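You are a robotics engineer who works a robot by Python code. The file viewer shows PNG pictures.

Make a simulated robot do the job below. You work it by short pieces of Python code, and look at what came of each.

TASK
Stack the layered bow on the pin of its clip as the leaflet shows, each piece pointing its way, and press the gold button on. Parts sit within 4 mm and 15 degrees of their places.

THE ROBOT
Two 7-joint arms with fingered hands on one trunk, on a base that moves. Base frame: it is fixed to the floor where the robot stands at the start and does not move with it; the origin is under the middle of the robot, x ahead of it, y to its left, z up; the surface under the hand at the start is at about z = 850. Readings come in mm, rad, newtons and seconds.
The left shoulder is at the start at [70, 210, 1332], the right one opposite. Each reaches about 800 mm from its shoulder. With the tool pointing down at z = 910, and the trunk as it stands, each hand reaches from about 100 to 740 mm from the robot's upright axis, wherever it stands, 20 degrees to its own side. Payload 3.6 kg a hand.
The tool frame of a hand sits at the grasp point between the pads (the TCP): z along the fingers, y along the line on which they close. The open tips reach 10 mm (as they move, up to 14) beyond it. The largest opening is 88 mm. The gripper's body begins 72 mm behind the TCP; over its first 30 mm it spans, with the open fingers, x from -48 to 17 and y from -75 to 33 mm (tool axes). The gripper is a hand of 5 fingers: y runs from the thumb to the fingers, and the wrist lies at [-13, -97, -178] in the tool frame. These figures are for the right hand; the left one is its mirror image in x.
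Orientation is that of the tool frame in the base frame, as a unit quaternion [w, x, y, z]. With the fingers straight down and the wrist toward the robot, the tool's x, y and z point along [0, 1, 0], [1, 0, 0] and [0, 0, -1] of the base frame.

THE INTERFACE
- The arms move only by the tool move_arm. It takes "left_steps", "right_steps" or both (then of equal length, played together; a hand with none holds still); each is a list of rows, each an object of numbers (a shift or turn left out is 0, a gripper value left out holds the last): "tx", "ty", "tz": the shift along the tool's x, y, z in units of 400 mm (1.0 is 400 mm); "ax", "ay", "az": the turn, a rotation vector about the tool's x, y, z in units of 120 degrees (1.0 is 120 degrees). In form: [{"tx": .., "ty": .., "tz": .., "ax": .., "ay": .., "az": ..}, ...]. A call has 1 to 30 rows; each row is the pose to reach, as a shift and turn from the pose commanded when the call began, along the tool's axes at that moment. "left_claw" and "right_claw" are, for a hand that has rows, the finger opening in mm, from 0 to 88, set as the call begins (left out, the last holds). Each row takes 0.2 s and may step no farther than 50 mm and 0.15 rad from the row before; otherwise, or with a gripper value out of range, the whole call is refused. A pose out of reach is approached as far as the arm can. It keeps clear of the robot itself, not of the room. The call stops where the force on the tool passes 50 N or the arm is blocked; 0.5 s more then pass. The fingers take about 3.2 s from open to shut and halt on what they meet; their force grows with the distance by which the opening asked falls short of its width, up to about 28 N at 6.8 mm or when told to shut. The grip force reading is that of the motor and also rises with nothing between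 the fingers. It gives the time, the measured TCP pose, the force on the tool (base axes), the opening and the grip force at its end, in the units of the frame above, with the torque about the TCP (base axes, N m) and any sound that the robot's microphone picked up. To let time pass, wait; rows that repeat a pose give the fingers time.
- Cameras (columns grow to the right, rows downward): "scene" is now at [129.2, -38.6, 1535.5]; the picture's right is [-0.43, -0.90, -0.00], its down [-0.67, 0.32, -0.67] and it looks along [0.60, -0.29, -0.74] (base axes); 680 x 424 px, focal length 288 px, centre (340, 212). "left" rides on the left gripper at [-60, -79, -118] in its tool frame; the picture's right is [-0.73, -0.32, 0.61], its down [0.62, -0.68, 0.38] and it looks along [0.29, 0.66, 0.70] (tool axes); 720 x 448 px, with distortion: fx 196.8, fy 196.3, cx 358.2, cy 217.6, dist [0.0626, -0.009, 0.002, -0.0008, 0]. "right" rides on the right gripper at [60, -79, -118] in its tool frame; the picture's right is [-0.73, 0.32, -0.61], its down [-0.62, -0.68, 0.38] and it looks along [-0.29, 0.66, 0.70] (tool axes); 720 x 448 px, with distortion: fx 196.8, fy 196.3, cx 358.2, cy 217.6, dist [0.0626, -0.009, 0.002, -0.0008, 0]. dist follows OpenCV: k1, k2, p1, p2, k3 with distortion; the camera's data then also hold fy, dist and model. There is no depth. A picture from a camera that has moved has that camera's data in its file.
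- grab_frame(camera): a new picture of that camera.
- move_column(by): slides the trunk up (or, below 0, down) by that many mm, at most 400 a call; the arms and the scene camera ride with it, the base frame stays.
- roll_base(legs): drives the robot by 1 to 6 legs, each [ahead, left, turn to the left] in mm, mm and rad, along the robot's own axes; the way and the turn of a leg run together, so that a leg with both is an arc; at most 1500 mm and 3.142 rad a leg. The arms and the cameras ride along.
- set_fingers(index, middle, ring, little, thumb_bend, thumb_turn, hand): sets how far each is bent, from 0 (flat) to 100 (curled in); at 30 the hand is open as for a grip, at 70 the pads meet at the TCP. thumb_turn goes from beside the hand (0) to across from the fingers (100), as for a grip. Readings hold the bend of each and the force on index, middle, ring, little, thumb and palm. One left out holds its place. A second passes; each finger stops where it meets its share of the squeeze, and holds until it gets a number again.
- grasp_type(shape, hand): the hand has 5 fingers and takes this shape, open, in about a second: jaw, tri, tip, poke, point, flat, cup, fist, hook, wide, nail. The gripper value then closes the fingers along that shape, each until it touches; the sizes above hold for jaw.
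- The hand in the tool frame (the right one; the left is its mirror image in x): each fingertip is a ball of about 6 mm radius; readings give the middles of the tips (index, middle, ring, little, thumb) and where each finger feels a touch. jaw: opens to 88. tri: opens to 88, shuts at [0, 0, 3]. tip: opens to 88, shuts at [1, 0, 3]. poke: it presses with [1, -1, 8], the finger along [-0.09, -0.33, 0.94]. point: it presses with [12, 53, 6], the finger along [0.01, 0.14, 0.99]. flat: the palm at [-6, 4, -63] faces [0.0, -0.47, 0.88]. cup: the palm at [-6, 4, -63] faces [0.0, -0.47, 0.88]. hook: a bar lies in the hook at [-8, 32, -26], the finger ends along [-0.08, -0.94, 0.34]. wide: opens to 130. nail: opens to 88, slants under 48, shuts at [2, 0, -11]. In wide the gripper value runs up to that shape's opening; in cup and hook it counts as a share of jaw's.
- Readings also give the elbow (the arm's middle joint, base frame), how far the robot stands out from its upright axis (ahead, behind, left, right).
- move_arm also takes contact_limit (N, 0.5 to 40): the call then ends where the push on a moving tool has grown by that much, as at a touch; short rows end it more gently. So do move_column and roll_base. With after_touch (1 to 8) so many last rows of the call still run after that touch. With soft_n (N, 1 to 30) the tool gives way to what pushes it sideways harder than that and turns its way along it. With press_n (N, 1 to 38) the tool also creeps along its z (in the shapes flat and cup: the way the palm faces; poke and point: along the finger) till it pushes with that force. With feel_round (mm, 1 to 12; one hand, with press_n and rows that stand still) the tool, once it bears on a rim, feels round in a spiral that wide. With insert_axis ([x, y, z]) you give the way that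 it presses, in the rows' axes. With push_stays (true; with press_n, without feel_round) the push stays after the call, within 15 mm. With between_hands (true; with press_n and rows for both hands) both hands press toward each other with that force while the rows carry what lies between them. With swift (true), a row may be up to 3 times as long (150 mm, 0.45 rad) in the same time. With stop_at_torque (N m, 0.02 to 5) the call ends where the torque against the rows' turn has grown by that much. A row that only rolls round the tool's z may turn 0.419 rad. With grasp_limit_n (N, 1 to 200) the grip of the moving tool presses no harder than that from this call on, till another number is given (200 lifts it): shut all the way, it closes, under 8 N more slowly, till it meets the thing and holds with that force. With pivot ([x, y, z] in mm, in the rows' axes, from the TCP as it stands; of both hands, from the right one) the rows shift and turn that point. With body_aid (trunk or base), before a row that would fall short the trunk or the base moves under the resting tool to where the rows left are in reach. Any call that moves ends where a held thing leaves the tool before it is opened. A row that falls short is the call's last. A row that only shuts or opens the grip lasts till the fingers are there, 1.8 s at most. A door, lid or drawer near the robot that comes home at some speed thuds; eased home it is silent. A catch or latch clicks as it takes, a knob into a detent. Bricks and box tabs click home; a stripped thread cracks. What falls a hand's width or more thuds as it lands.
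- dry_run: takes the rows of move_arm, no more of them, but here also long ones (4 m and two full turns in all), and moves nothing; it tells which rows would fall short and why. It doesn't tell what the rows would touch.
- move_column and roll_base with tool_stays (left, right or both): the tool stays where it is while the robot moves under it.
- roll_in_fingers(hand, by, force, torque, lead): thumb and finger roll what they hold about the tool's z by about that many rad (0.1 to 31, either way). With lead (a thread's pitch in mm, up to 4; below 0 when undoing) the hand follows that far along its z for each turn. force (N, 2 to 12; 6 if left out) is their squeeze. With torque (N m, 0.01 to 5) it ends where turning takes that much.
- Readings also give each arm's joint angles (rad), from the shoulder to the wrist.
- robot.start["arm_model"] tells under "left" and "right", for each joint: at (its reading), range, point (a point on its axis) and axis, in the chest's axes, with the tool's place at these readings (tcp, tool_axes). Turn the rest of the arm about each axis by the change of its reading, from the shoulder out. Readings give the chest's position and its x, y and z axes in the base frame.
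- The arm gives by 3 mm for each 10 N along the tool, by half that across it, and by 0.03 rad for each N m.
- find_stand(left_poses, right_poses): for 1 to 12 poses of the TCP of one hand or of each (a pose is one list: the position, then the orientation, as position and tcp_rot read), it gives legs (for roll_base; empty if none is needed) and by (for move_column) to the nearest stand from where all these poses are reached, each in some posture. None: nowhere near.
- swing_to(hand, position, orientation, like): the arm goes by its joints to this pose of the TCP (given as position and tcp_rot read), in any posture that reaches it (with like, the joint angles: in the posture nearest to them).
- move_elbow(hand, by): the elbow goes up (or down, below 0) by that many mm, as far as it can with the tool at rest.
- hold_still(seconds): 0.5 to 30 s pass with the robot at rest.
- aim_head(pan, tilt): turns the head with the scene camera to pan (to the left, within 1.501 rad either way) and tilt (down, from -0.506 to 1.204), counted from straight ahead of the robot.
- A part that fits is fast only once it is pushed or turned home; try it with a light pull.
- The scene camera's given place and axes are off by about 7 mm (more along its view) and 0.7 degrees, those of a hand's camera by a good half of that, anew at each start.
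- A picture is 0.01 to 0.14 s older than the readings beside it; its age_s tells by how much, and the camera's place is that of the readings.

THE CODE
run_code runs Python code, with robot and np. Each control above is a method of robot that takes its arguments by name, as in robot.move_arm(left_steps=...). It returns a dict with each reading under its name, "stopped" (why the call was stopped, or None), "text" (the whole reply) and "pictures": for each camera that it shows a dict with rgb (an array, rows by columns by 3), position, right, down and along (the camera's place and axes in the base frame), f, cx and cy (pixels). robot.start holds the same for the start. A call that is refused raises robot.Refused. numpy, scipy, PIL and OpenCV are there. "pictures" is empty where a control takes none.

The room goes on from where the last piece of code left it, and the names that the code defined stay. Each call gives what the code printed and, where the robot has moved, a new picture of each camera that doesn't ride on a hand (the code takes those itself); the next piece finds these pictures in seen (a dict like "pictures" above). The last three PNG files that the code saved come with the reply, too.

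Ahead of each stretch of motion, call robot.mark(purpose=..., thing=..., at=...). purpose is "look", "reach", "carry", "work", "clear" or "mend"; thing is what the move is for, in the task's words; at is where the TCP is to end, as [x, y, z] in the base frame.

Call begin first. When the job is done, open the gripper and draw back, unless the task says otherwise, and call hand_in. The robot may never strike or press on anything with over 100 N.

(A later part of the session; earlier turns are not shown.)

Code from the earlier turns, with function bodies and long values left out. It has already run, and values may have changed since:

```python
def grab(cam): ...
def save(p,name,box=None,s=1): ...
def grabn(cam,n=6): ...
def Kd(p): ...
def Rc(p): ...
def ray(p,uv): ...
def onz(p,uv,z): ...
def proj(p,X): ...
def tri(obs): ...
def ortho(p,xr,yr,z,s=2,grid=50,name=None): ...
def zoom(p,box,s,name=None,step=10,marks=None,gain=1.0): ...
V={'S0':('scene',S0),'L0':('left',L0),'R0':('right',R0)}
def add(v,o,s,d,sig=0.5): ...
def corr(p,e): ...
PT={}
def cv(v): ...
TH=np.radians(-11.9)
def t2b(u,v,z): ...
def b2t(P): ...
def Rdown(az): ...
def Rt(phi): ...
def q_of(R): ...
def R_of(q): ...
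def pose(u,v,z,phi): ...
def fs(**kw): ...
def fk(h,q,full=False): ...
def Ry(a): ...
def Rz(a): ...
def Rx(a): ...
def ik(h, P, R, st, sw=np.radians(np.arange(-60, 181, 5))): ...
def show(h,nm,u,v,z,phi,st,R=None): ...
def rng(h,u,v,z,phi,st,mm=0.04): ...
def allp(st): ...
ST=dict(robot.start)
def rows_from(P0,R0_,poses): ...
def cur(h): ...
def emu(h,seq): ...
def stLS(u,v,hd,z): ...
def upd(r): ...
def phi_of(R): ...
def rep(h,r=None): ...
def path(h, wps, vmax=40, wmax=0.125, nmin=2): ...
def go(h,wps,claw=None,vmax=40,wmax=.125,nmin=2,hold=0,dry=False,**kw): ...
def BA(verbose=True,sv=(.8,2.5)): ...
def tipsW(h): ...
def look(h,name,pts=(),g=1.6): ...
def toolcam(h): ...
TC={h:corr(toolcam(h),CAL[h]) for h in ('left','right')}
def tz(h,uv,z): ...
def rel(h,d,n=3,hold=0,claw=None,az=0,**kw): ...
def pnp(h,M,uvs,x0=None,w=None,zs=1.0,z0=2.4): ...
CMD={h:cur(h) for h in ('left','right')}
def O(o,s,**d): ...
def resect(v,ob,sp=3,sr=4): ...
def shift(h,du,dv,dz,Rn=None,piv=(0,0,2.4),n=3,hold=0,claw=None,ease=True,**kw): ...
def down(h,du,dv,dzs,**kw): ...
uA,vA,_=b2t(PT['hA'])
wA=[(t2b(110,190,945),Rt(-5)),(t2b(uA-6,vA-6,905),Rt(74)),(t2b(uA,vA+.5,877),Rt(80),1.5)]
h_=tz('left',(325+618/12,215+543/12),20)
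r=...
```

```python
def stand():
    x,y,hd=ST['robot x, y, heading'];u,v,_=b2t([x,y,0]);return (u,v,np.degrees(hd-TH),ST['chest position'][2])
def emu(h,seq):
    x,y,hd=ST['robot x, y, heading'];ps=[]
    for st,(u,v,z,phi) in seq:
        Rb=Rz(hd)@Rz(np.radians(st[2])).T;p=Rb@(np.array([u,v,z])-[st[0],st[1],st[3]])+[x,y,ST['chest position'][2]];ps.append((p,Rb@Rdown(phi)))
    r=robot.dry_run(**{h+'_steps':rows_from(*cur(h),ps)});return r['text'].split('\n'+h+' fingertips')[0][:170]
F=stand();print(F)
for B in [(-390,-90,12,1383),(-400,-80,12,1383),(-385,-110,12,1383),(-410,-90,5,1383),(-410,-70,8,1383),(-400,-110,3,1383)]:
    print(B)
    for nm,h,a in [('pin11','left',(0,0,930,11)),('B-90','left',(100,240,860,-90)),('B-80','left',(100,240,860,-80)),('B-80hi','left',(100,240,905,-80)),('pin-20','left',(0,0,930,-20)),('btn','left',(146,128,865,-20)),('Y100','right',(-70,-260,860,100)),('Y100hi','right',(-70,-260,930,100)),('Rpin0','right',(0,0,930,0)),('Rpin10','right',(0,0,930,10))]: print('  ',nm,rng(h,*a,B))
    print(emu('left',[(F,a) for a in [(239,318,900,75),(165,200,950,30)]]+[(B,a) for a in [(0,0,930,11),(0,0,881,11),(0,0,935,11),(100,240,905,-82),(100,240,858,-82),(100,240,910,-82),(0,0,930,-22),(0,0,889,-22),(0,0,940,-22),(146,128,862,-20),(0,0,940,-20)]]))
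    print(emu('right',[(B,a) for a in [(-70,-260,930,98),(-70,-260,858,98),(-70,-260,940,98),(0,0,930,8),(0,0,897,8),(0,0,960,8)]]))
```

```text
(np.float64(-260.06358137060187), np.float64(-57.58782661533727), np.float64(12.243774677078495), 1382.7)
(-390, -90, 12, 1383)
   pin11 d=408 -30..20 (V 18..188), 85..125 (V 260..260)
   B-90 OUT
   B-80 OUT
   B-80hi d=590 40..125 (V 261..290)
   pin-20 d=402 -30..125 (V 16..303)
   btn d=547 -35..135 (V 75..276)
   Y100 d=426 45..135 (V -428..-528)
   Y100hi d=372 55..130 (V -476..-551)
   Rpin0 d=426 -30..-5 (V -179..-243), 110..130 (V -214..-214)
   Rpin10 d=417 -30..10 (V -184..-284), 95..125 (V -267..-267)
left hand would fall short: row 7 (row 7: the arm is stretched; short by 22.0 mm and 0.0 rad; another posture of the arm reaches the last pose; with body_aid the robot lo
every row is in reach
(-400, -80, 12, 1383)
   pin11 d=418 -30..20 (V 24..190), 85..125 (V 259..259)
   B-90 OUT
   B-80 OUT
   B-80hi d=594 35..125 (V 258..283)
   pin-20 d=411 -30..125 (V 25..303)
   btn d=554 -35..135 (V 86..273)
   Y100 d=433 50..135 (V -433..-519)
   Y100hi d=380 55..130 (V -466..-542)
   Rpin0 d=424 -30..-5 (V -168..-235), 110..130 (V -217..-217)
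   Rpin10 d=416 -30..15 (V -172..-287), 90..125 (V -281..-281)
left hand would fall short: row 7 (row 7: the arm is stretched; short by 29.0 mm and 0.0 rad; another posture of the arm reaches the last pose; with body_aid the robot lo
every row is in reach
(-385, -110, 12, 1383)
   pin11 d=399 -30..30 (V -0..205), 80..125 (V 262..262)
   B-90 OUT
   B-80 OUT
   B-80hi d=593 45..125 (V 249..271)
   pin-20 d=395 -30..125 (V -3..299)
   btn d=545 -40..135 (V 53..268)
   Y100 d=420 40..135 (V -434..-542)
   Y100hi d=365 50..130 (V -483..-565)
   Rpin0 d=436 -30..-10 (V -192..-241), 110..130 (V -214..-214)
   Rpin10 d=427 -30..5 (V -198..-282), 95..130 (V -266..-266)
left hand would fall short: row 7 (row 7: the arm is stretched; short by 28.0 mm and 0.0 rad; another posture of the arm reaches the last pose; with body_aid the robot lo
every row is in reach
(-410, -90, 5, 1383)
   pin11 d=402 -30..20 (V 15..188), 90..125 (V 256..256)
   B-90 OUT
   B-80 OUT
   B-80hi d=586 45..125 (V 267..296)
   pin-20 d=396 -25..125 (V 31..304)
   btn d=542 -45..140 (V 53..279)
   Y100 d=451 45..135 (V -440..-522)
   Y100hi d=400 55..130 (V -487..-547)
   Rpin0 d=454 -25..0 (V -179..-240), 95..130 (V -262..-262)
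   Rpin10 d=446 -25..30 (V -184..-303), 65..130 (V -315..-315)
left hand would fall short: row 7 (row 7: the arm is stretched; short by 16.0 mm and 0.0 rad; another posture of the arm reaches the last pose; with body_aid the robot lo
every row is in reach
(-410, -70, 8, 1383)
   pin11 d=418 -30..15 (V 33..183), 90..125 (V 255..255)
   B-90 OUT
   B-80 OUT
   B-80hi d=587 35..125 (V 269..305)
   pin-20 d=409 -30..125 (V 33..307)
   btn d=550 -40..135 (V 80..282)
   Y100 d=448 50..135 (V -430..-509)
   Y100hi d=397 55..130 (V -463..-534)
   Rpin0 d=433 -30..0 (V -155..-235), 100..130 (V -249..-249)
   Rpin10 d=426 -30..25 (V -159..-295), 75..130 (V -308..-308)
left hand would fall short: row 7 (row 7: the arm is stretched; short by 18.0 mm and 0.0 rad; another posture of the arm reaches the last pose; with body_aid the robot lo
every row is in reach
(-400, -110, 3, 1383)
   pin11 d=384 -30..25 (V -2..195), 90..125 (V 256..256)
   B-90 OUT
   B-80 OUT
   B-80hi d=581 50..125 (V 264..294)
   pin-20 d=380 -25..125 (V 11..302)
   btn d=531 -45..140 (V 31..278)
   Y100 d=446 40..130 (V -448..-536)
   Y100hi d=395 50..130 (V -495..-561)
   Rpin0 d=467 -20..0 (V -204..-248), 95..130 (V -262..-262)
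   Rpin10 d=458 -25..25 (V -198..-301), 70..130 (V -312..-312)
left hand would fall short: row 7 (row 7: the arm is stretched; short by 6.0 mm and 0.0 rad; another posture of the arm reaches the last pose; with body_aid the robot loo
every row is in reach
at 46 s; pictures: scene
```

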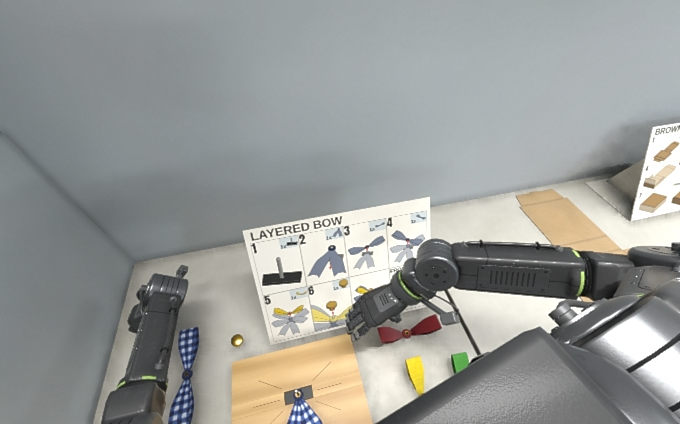

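```python
for B in [F,(-335,-75,12.2,1383),(-360,-80,4,1383),(-375,-80,0,1383),(-385,-70,-3,1383)]:
    print(B)
    for nm,h,a in [('pin11','left',(0,0,930,11)),('B-80','left',(100,240,860,-80)),('B-80hi','left',(100,240,905,-80)),('pin-20','left',(0,0,930,-20)),('Y100','right',(-70,-260,860,100)),('Rpin10','right',(0,0,930,10))]: print('  ',nm,rng(h,*a,B))
    print(emu('left',[(F,a) for a in [(239,318,900,75),(165,200,950,30)]]+[(B,a) for a in [(0,0,930,11),(0,0,881,11),(0,0,935,11),(100,240,905,-82),(100,240,858,-82),(100,240,910,-82),(0,0,930,-22),(0,0,889,-22),(0,0,940,-22),(146,128,862,-20),(0,0,940,-20)]]))
    print(emu('right',[(B,a) for a in [(-70,-260,930,100),(-70,-260,858,100),(-70,-260,940,100),(0,0,930,10),(0,0,897,10),(0,0,960,10)]]))
```

```text
(np.float64(-260.06358137060187), np.float64(-57.58782661533727), np.float64(12.243774677078495), 1382.7)
   pin11 d=351 -60..-10 (V 10..189)
   B-80 d=511 40..130 (V 305..401)
   B-80hi d=482 50..130 (V 342..420)
   pin-20 d=335 -50..110 (V 28..332)
   Y100 d=376 60..160 (V -376..-529)
   Rpin10 d=356 -60..-15 (V -170..-291)
every row is in reach
every row is in reach
(-335, -75, 12.2, 1383)
   pin11 d=380 -40..5 (V 16..177), 115..120 (V 197..197)
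   B-80 d=569 35..125 (V 274..335)
   B-80hi d=543 45..125 (V 305..365)
   pin-20 d=370 -35..120 (V 26..320)
   Y100 d=400 50..140 (V -414..-531)
   Rpin10 d=386 -40..0 (V -179..-284), 120..120 (V -165..-165)
every row is in reach
every row is in reach
(-360, -80, 4, 1383)
   pin11 d=373 -35..5 (V 27..173), 115..120 (V 196..196)
   B-80 d=568 35..125 (V 267..330)
   B-80hi d=542 50..130 (V 307..360)
   pin-20 d=363 -30..120 (V 35..318)
   Y100 d=424 45..135 (V -432..-531)
   Rpin10 d=418 -35..10 (V -172..-286), 95..125 (V -266..-266)
every row is in reach
every row is in reach
(-375, -80, 0, 1383)
   pin11 d=371 -35..10 (V 22..186), 115..120 (V 197..197)
   B-80 d=570 40..125 (V 271..326)
   B-80hi d=544 50..130 (V 304..356)
   pin-20 d=362 -30..120 (V 30..318)
   Y100 d=441 45..135 (V -438..-525)
   Rpin10 d=435 -30..20 (V -176..-294), 80..130 (V -301..-301)
every row is in reach
every row is in reach
(-385, -70, -3, 1383)
   pin11 d=373 -35..5 (V 29..175), 115..120 (V 195..195)
   B-80 d=567 35..125 (V 269..333)
   B-80hi d=541 50..130 (V 309..362)
   pin-20 d=363 -30..125 (V 37..319)
   Y100 d=455 45..135 (V -430..-514)
   Rpin10 d=442 -30..35 (V -162..-306), 60..130 (V -317..-317)
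every row is in reach
every row is in reach
at 46 s; pictures: scene
```

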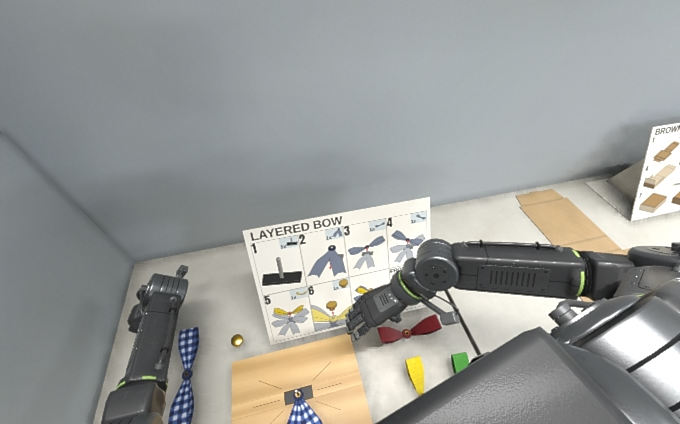

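```python
robot.mark(purpose='carry',thing='first blue loop of the bow',at=[float(t) for t in t2b(0,0,881)])
P,R=CMD['left'];u,v,z=b2t(P)
r=go('left',[(t2b(u,v,z+16),R,3),(t2b(u-4,v-6,902),Rt(76),1.3),(t2b(170,190,945),Rt(35))],vmax=34)
if r and not r['stopped'] and r['left_finger forces'][0]>1.5:
    r=upd(robot.roll_base(legs=[[-80,0,0]],tool_stays='right'));print(stand());rep('left',r);rep('right')
    CMD={h:cur(h) for h in ('left','right')}
c=look('left','L16')
```

```text
left stop: None | t 49.1 P [644.6 -60.  942.5] tab [169.3  188.13 942.5 ] phi 35.2 z-axis [   -2.     4. -1000.] F [-0.9, -0.1, -0.1] w 16.6 gf 9.6 ff [9.1, 0.1, 0.0, 0.0, 9.1, 0.1]
   elbow [-194.  223. 1082.] q [0.082, 0.208, -0.473, 1.827, -0.281, -1.398, 0.906] chest [176.9, -213.4, 1383.6] 
   tips [[0.1, 13.2, 2.6], [7.0, -2.6, -50.1], [21.1, -4.4, -55.3], [30.3, -5.5, -59.1], [-1.1, -15.0, 2.5]]
   >> left_touch: [[0.0, 9.8, 3.4], -, -, -, [-0.1, -10.7, 2.3]]
   >> left joints allow a turn about the tool's z of: [4.014, -0.175]
(np.float64(-337.99413742178274), np.float64(-73.80597797588862), np.float64(12.35836623610466), 1382.2)
left stop: None | t 51.4 P [565.  -60.  942.3] tab [ 91.41 171.71 942.3 ] phi 35.4 z-axis [   -1.     3. -1000.] F [-0.3, 0.1, 0.2] w 16.6 gf 10.4 ff [9.1, 0.0, 0.0, 0.0, 9.1, 0.1]
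   elbow [-273.  205. 1081.] q [0.082, 0.208, -0.473, 1.827, -0.279, -1.398, 0.906] chest [97.6, -213.6, 1382.2] 
   tips [[0.1, 13.2, 2.6], [7.0, -2.6, -50.1], [21.1, -4.4, -55.3], [30.3, -5.5, -59.1], [-1.1, -15.0, 2.5]]
   >> left_touch: [[-0.8, 9.4, 2.6], -, -, -, [-0.9, -11.4, 2.1]]
right stop: None | t 51.4 P [ 459.9 -397.7  990. ] tab [  58.2 -180.4  990. ] phi 95.5 z-axis [   -0.    -2. -1000.] F [-0.3, 0.3, -1.2] w 87.7 gf 0.0 ff [0.1, 0.0, 0.0, 0.0, 0.0, 0.0]
   elbow [-113. -493. 1212.] q [0.225, 1.007, -0.682, 2.014, 1.379, -1.021, -0.874] chest [97.6, -213.6, 1382.2] 
   tips [[5.1, 49.1, 2.0], [-9.2, 50.3, 2.8], [-22.6, 50.3, 0.1], [-36.1, 47.8, -15.2], [0.2, -49.5, 0.4]]
at 51 s; pictures: scene, a.png, b.png
```

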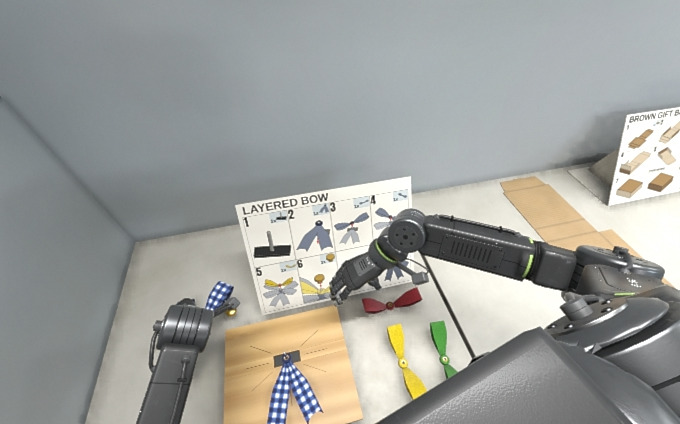

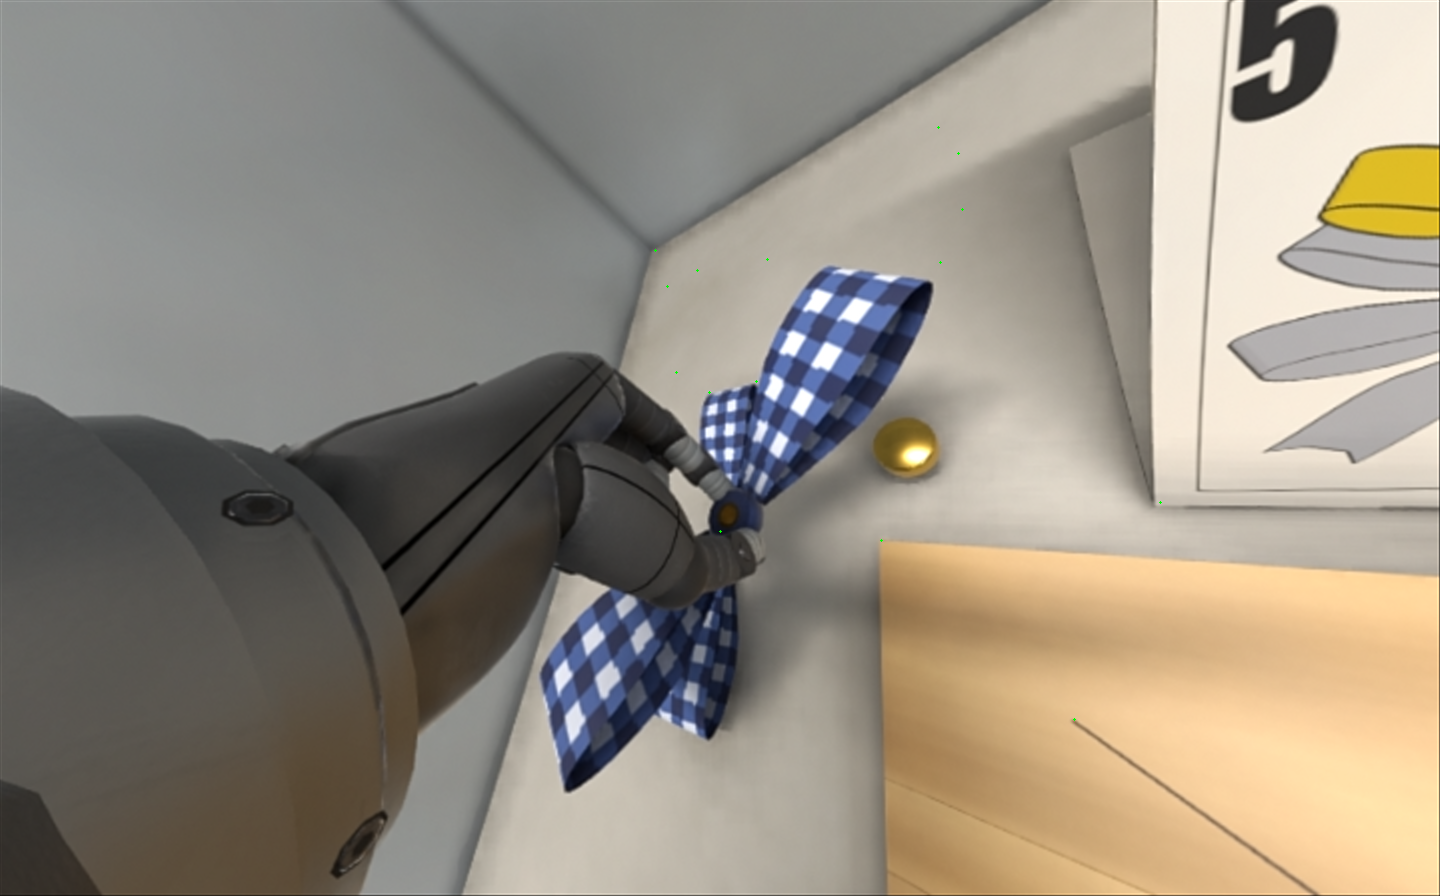

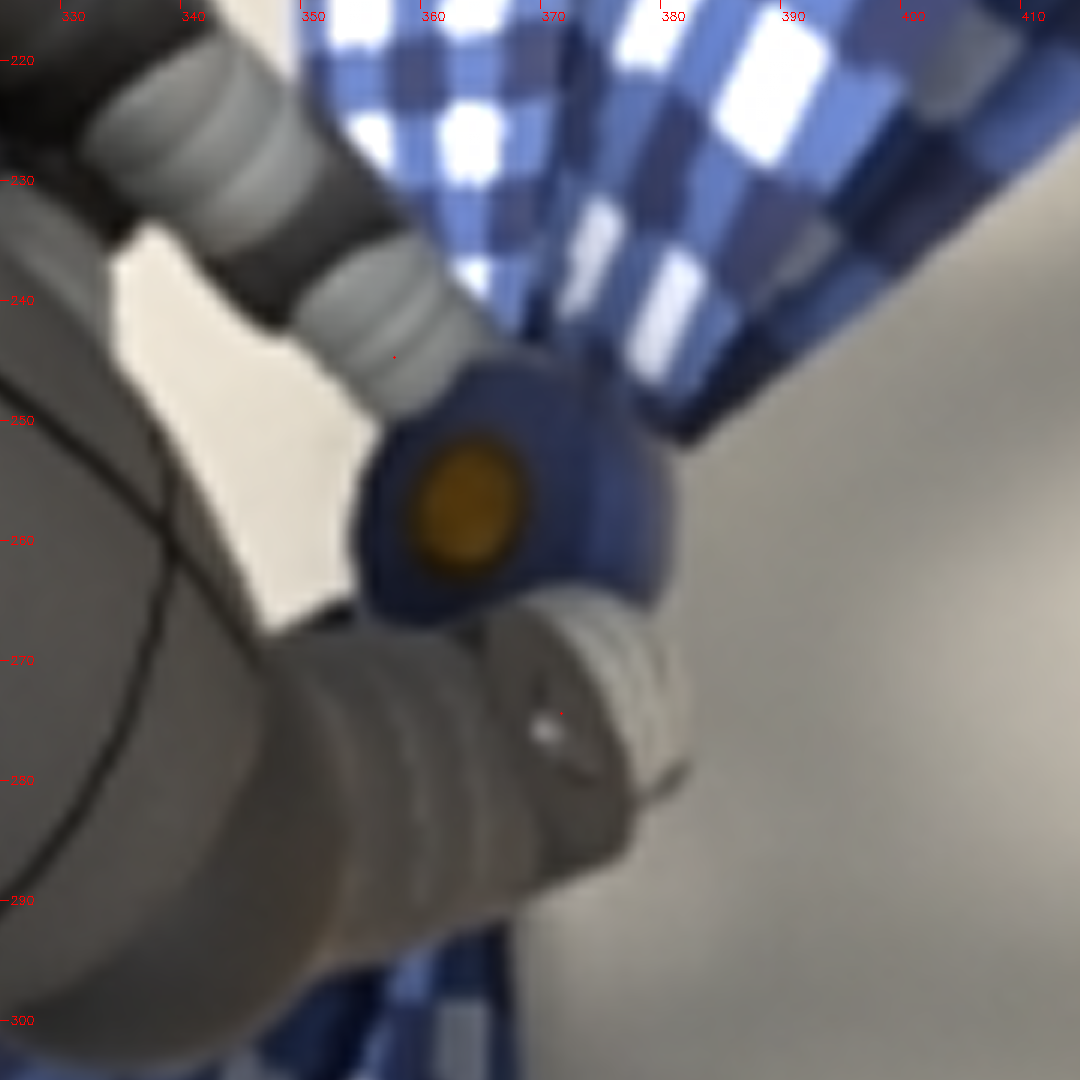

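```python
def ang(h,a,b,z=-8.6):
    A=tz(h,np.array(a)/2,z);B=tz(h,np.array(b)/2,z);d=A-B;print(A,B,np.linalg.norm(d),(A+B)/2);return np.degrees(np.arctan2(d[1],abs(d[0])))
a0=ang('left',(955,298),(560,771));a1=ang('left',(932,283),(568,792));print(a0,a1)
hb=tz('left',(325+468/12,215+507/12),2.2);print(hb)
Rg=Rt(30-a1);Pg=t2b(0,0,925)-Rg@hb
r=go('left',[(Pg,Rg)],vmax=34)
c=look('left','L17',[t2b(0,0,910)])
R5=grabn('right');V['R5']=('right',R5);zoom(R5,(265,110,395,230),10,'c.png',10,gain=1.2);
```

```text
[-101.5     5.67   -8.6 ] [ 90.33 -45.29  -8.6 ] 198.4896824931093 [ -5.59 -19.81  -8.6 ]
[-101.7    15.71   -8.6 ] [ 86.63 -51.81  -8.6 ] 200.07069339553166 [ -7.53 -18.05  -8.6 ]
14.877223818409925 19.723600848706425
[-0.17  0.56  2.2 ]
left stop: None | t 53.6 P [ 440.6 -207.8  928.3] tab [  0.16   1.44 928.3 ] phi 10.3 z-axis [   -7.     2. -1000.] F [-0.4, 0.1, 0.3] w 16.4 gf 10.0 ff [9.6, 0.1, 0.1, 0.1, 9.5, 0.1]
   elbow [-331.  172. 1078.] q [-0.103, 0.162, -0.838, 1.963, -0.435, -1.328, 0.829] chest [96.5, -215.6, 1382.5] 
   tips [[0.1, 13.2, 2.6], [7.0, -2.6, -50.1], [20.9, -4.0, -54.4], [30.3, -5.5, -59.1], [-0.3, -14.0, 2.3]]
   >> left_touch: [[0.0, 10.7, 3.0], -, -, -, [-0.4, -10.7, 2.5]]
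   >> left joints allow a turn about the tool's z of: [4.712, -0.349]
at 54 s; pictures: scene, a.png, b.png, c.png
```

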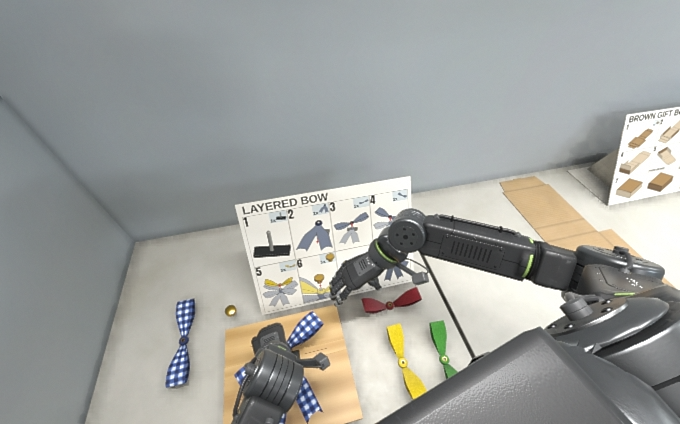

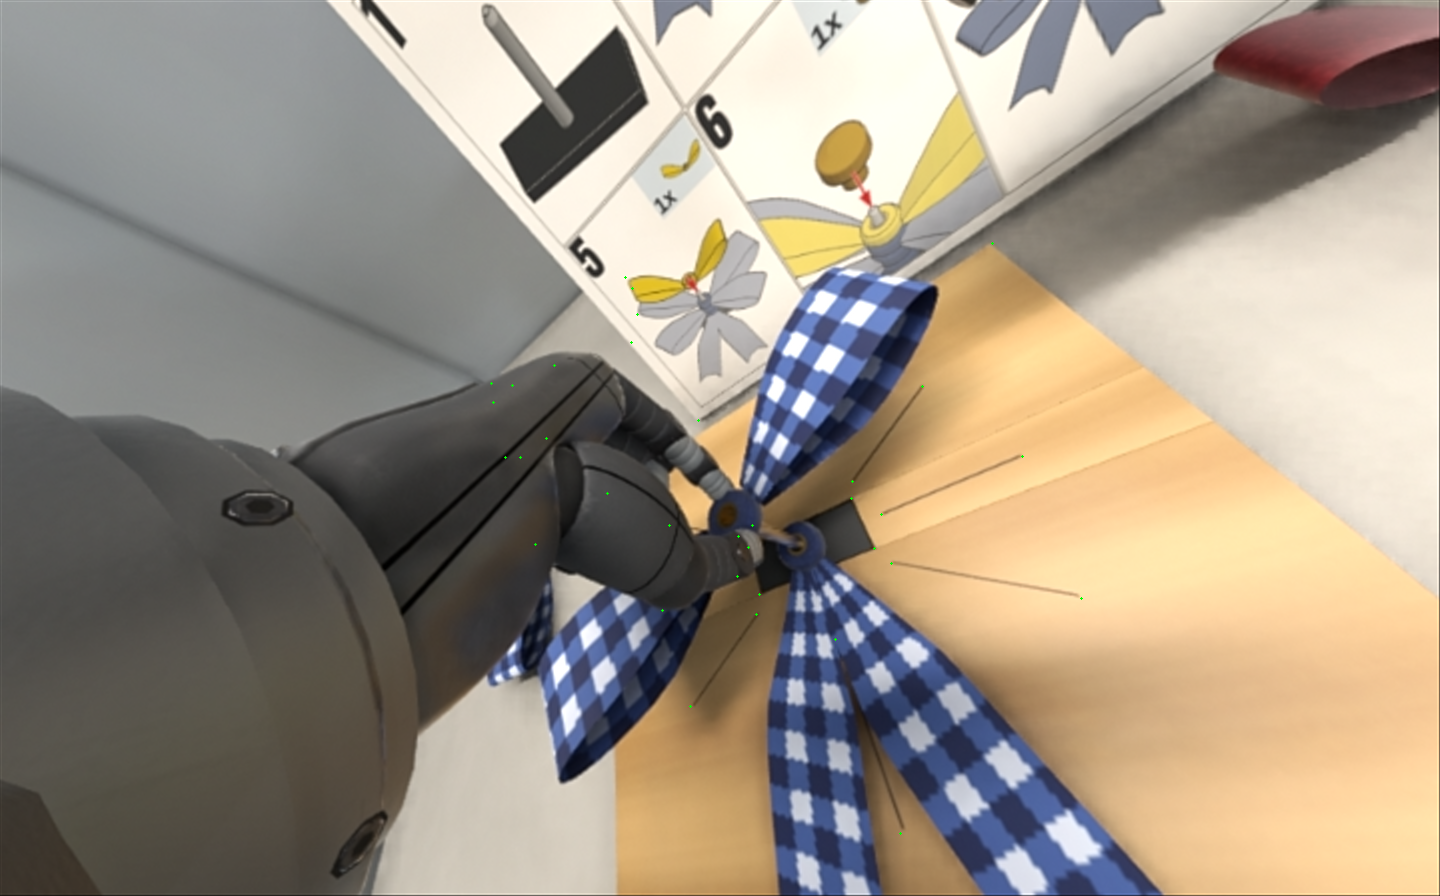

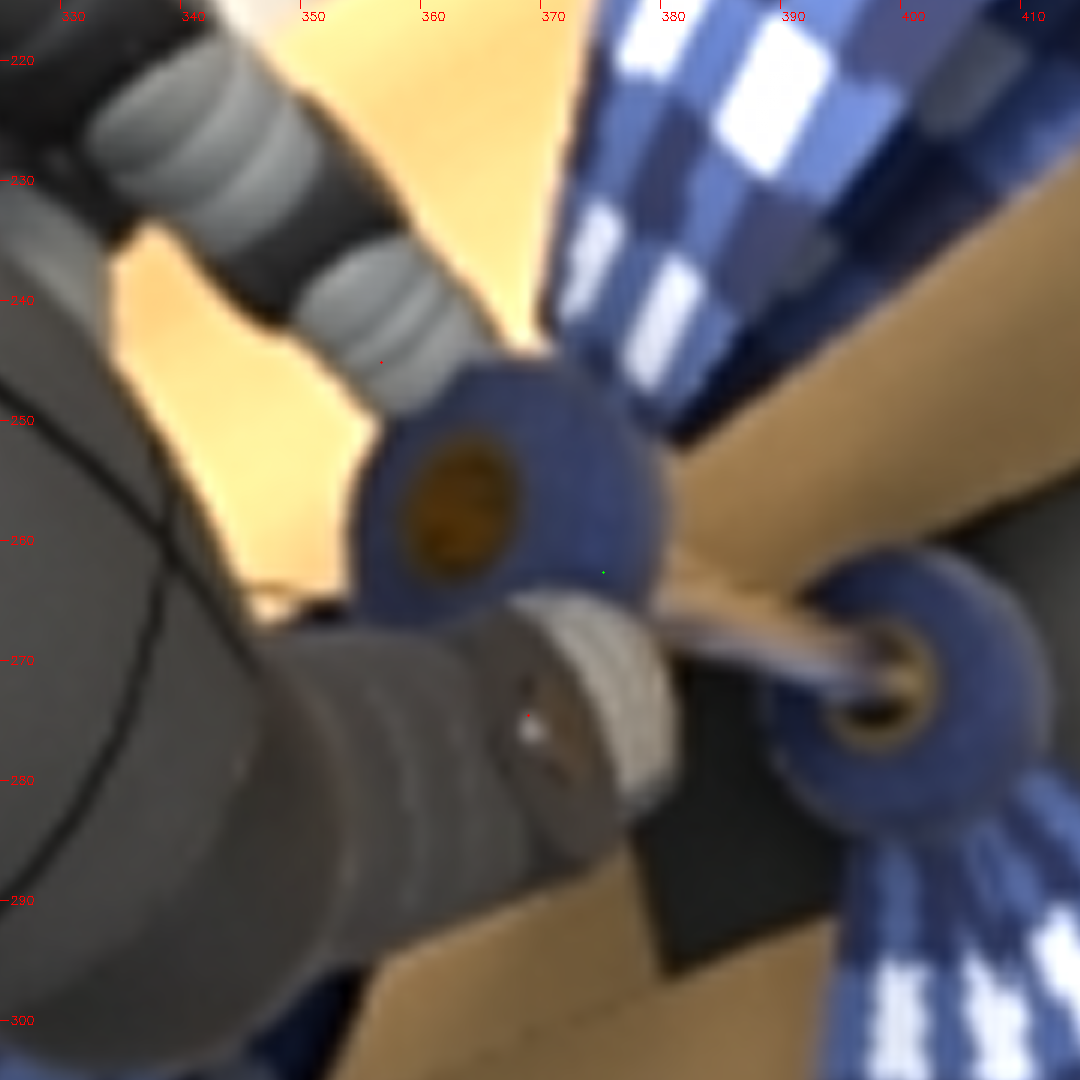

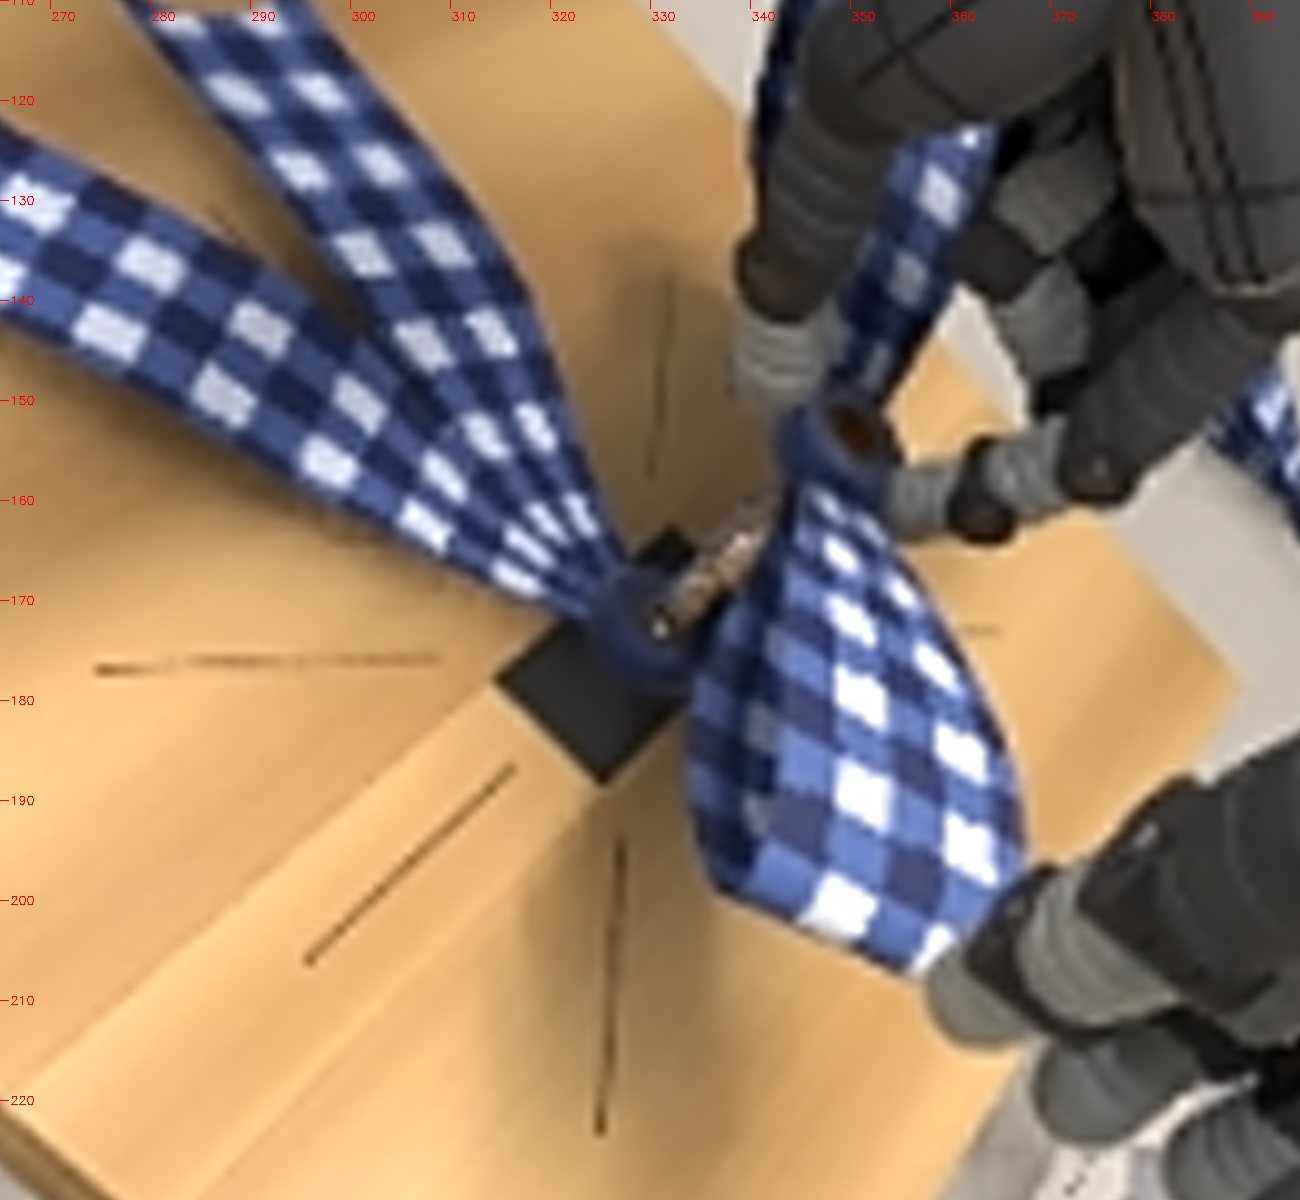

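```python
zoom(V['L17'][1],(335,180,555,370),6,'a.png',10,gain=1.1);
```

```text
at 54 s; pictures: a.png
```

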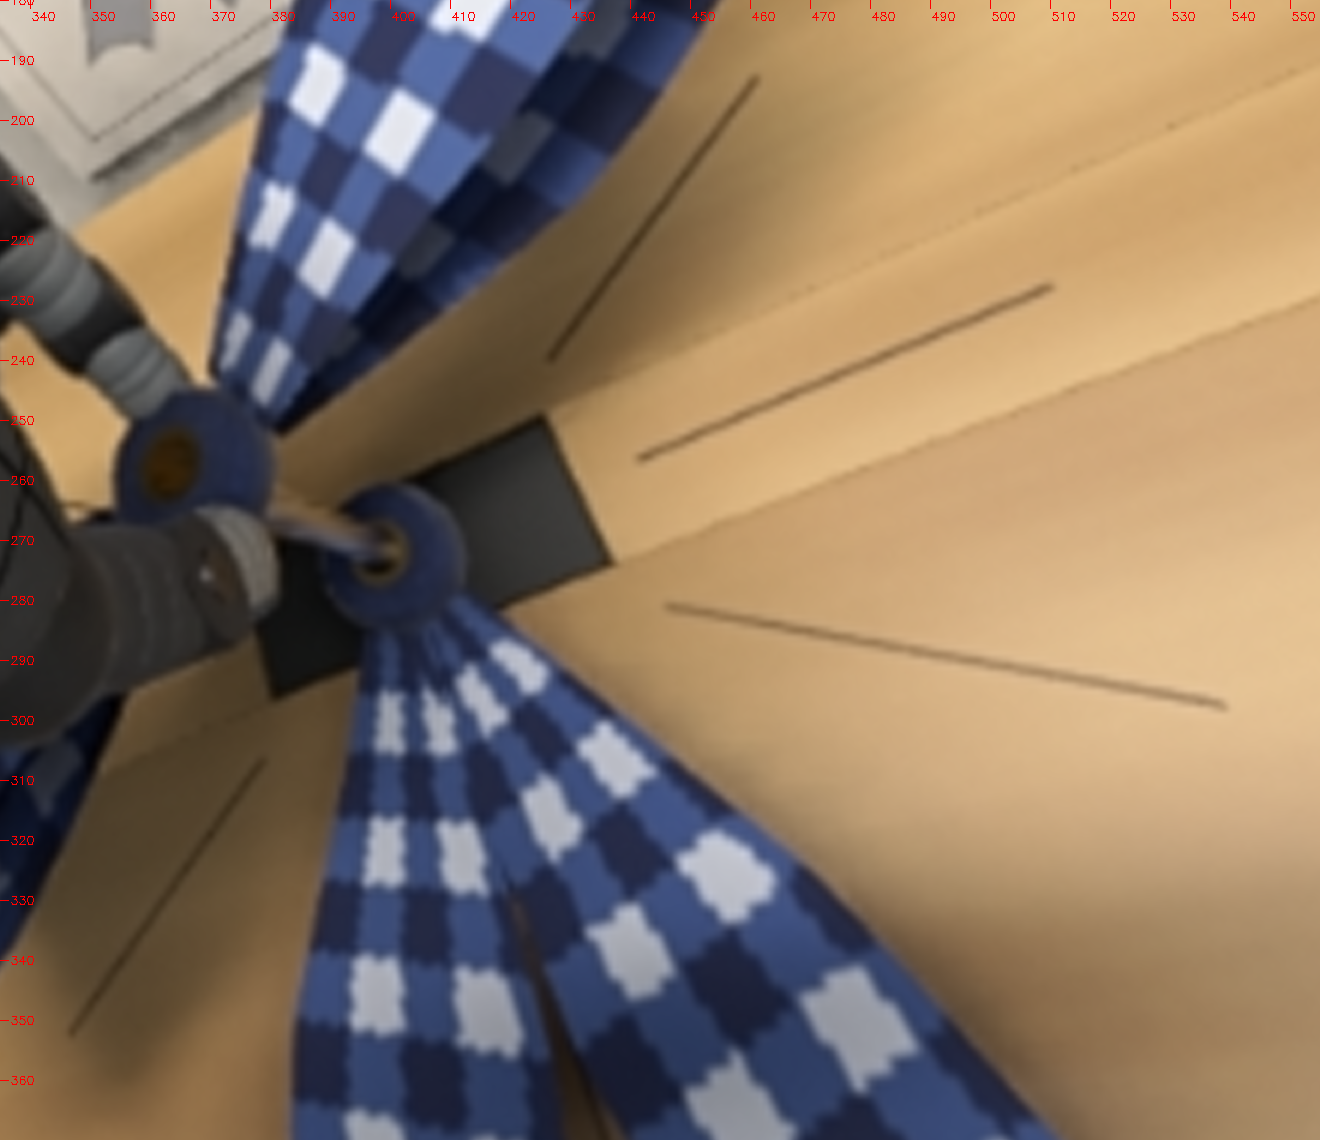

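```python
cL=resect('L17',O((335,180),6,o30=(759,75),i30=(549,362),i0=(637,460),o0=(1054,286),i330=(665,606),o330=(1227,706),i210=(267,757),o210=(69,1037),cFR=(544,411),cNR=(616,566),cNL=(271,700)))
cR=resect('R5',O((265,110),10,cNL=(671,523),cNR=(492,679),cFR=(603,790),o330=(94,671),i330=(444,657),i0=(516,765),o0=(304,966),i30=(621,834),o30=(600,1137),i210=(650,478),o150=(1001,630),bFL=(1244,684)))
hl=np.array([325+460/12,215+511/12]);hr=np.array([265+855/10,110+431/10])
X,e=tri([(cL,hl),(cR,hr)]);print('hub',b2t(X),e,np.linalg.norm(X-cL['position']))
d=np.linalg.norm(tz('left',hl,2.0)-TC['left']['position'])-.8;print('left by depth',b2t(cL['position']+d*ray(cL,hl)),d)
print('tails hub',b2t(onz(cL,(325+880/12,215+683/12),870.5)))
LM=np.array([tz('left',np.array(q)/2,-8.6) for q in [(932,283),(568,792)]]+[hb])-hb
pnp('left',LM,np.array([[936/2,287/2],[562/2,783/2],hl]),w=[1,1,3],z0=2.2);
```

```text
L17 shift [-0.3  -0.07 -0.48 -0.61  0.12  3.15] res {'o30': (0.2, 0.3), 'i30': (0.1, -0.2), 'i0': (0.1, -0.0), 'o0': (0.0, -0.1), 'i330': (0.3, -0.1), 'o330': (-0.0, -0.0), 'i210': (-0.7, 0.3), 'o210': (0.0, -0.2), 'cFR': (0.1, 0.5), 'cNR': (-0.4, -0.4), 'cNL': (0.1, 0.2)}
R5 shift [-1.27  1.01  0.89 -0.8  -0.07  0.25] res {'cNL': (0.1, -0.2), 'cNR': (-0.1, 0.1), 'cFR': (-0.0, -0.1), 'o330': (0.0, 0.0), 'i330': (-0.4, 0.0), 'i0': (-0.0, 0.0), 'o0': (0.0, -0.2), 'i30': (0.3, 0.3), 'o30': (-0.1, -0.1), 'i210': (0.3, 0.1), 'o150': (-0.0, 0.2), 'bFL': (-0.1, -0.2)}
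hub [  1.14   1.47 924.66] [array([-0., -0.]), array([-0.,  0.])] 154.03536100034557
left by depth [  1.05   1.37 924.8 ] 153.84257794736092
tails hub [ -0.     0.25 870.5 ]
pos [0.56 0.8  2.36] rot deg [ 1.35 -0.4   1.65] res [ 0.  -0.  -0.   0.  -0.  -0.   0.2]
at 54 s; pictures: none, as the robot has not moved
```

```python
r=down('left',-1.1,-1.4,[1,3,5,7,9,12,16,21,26,31,36,40,43,45,46],contact_limit=2.5)
c=look('left','L18');R6=grabn('right');zoom(R6,(265,110,395,230),10,'c.png',10,gain=1.2,marks=[proj(cR,t2b(0,0,878.5))]);
```

```text
left stop: None | t 56.9 P [ 437.7 -211.8  883.1] tab [ -1.86  -3.07 883.1 ] phi 10.1 z-axis [   -7.    -1. -1000.] F [1.5, 1.7, 0.6] w 16.5 gf 9.9 ff [10.0, 0.0, 0.0, 0.0, 9.7, 0.1]
   elbow [-335.  168. 1078.] q [-0.117, 0.155, -0.84, 1.815, -0.469, -1.192, 0.897] chest [96.5, -215.1, 1382.5] 
   tips [[0.0, 14.2, 3.6], [7.0, -2.6, -50.1], [20.9, -4.0, -54.4], [30.3, -5.5, -59.1], [-0.3, -14.0, 2.3]]
   >> left_touch: [[-0.6, 9.7, 2.8], -, -, -, [0.2, -10.6, 2.1]]
   >> left joints allow a turn about the tool's z of: [4.538, -0.524]
at 57 s; pictures: scene, a.png, b.png, c.png
```

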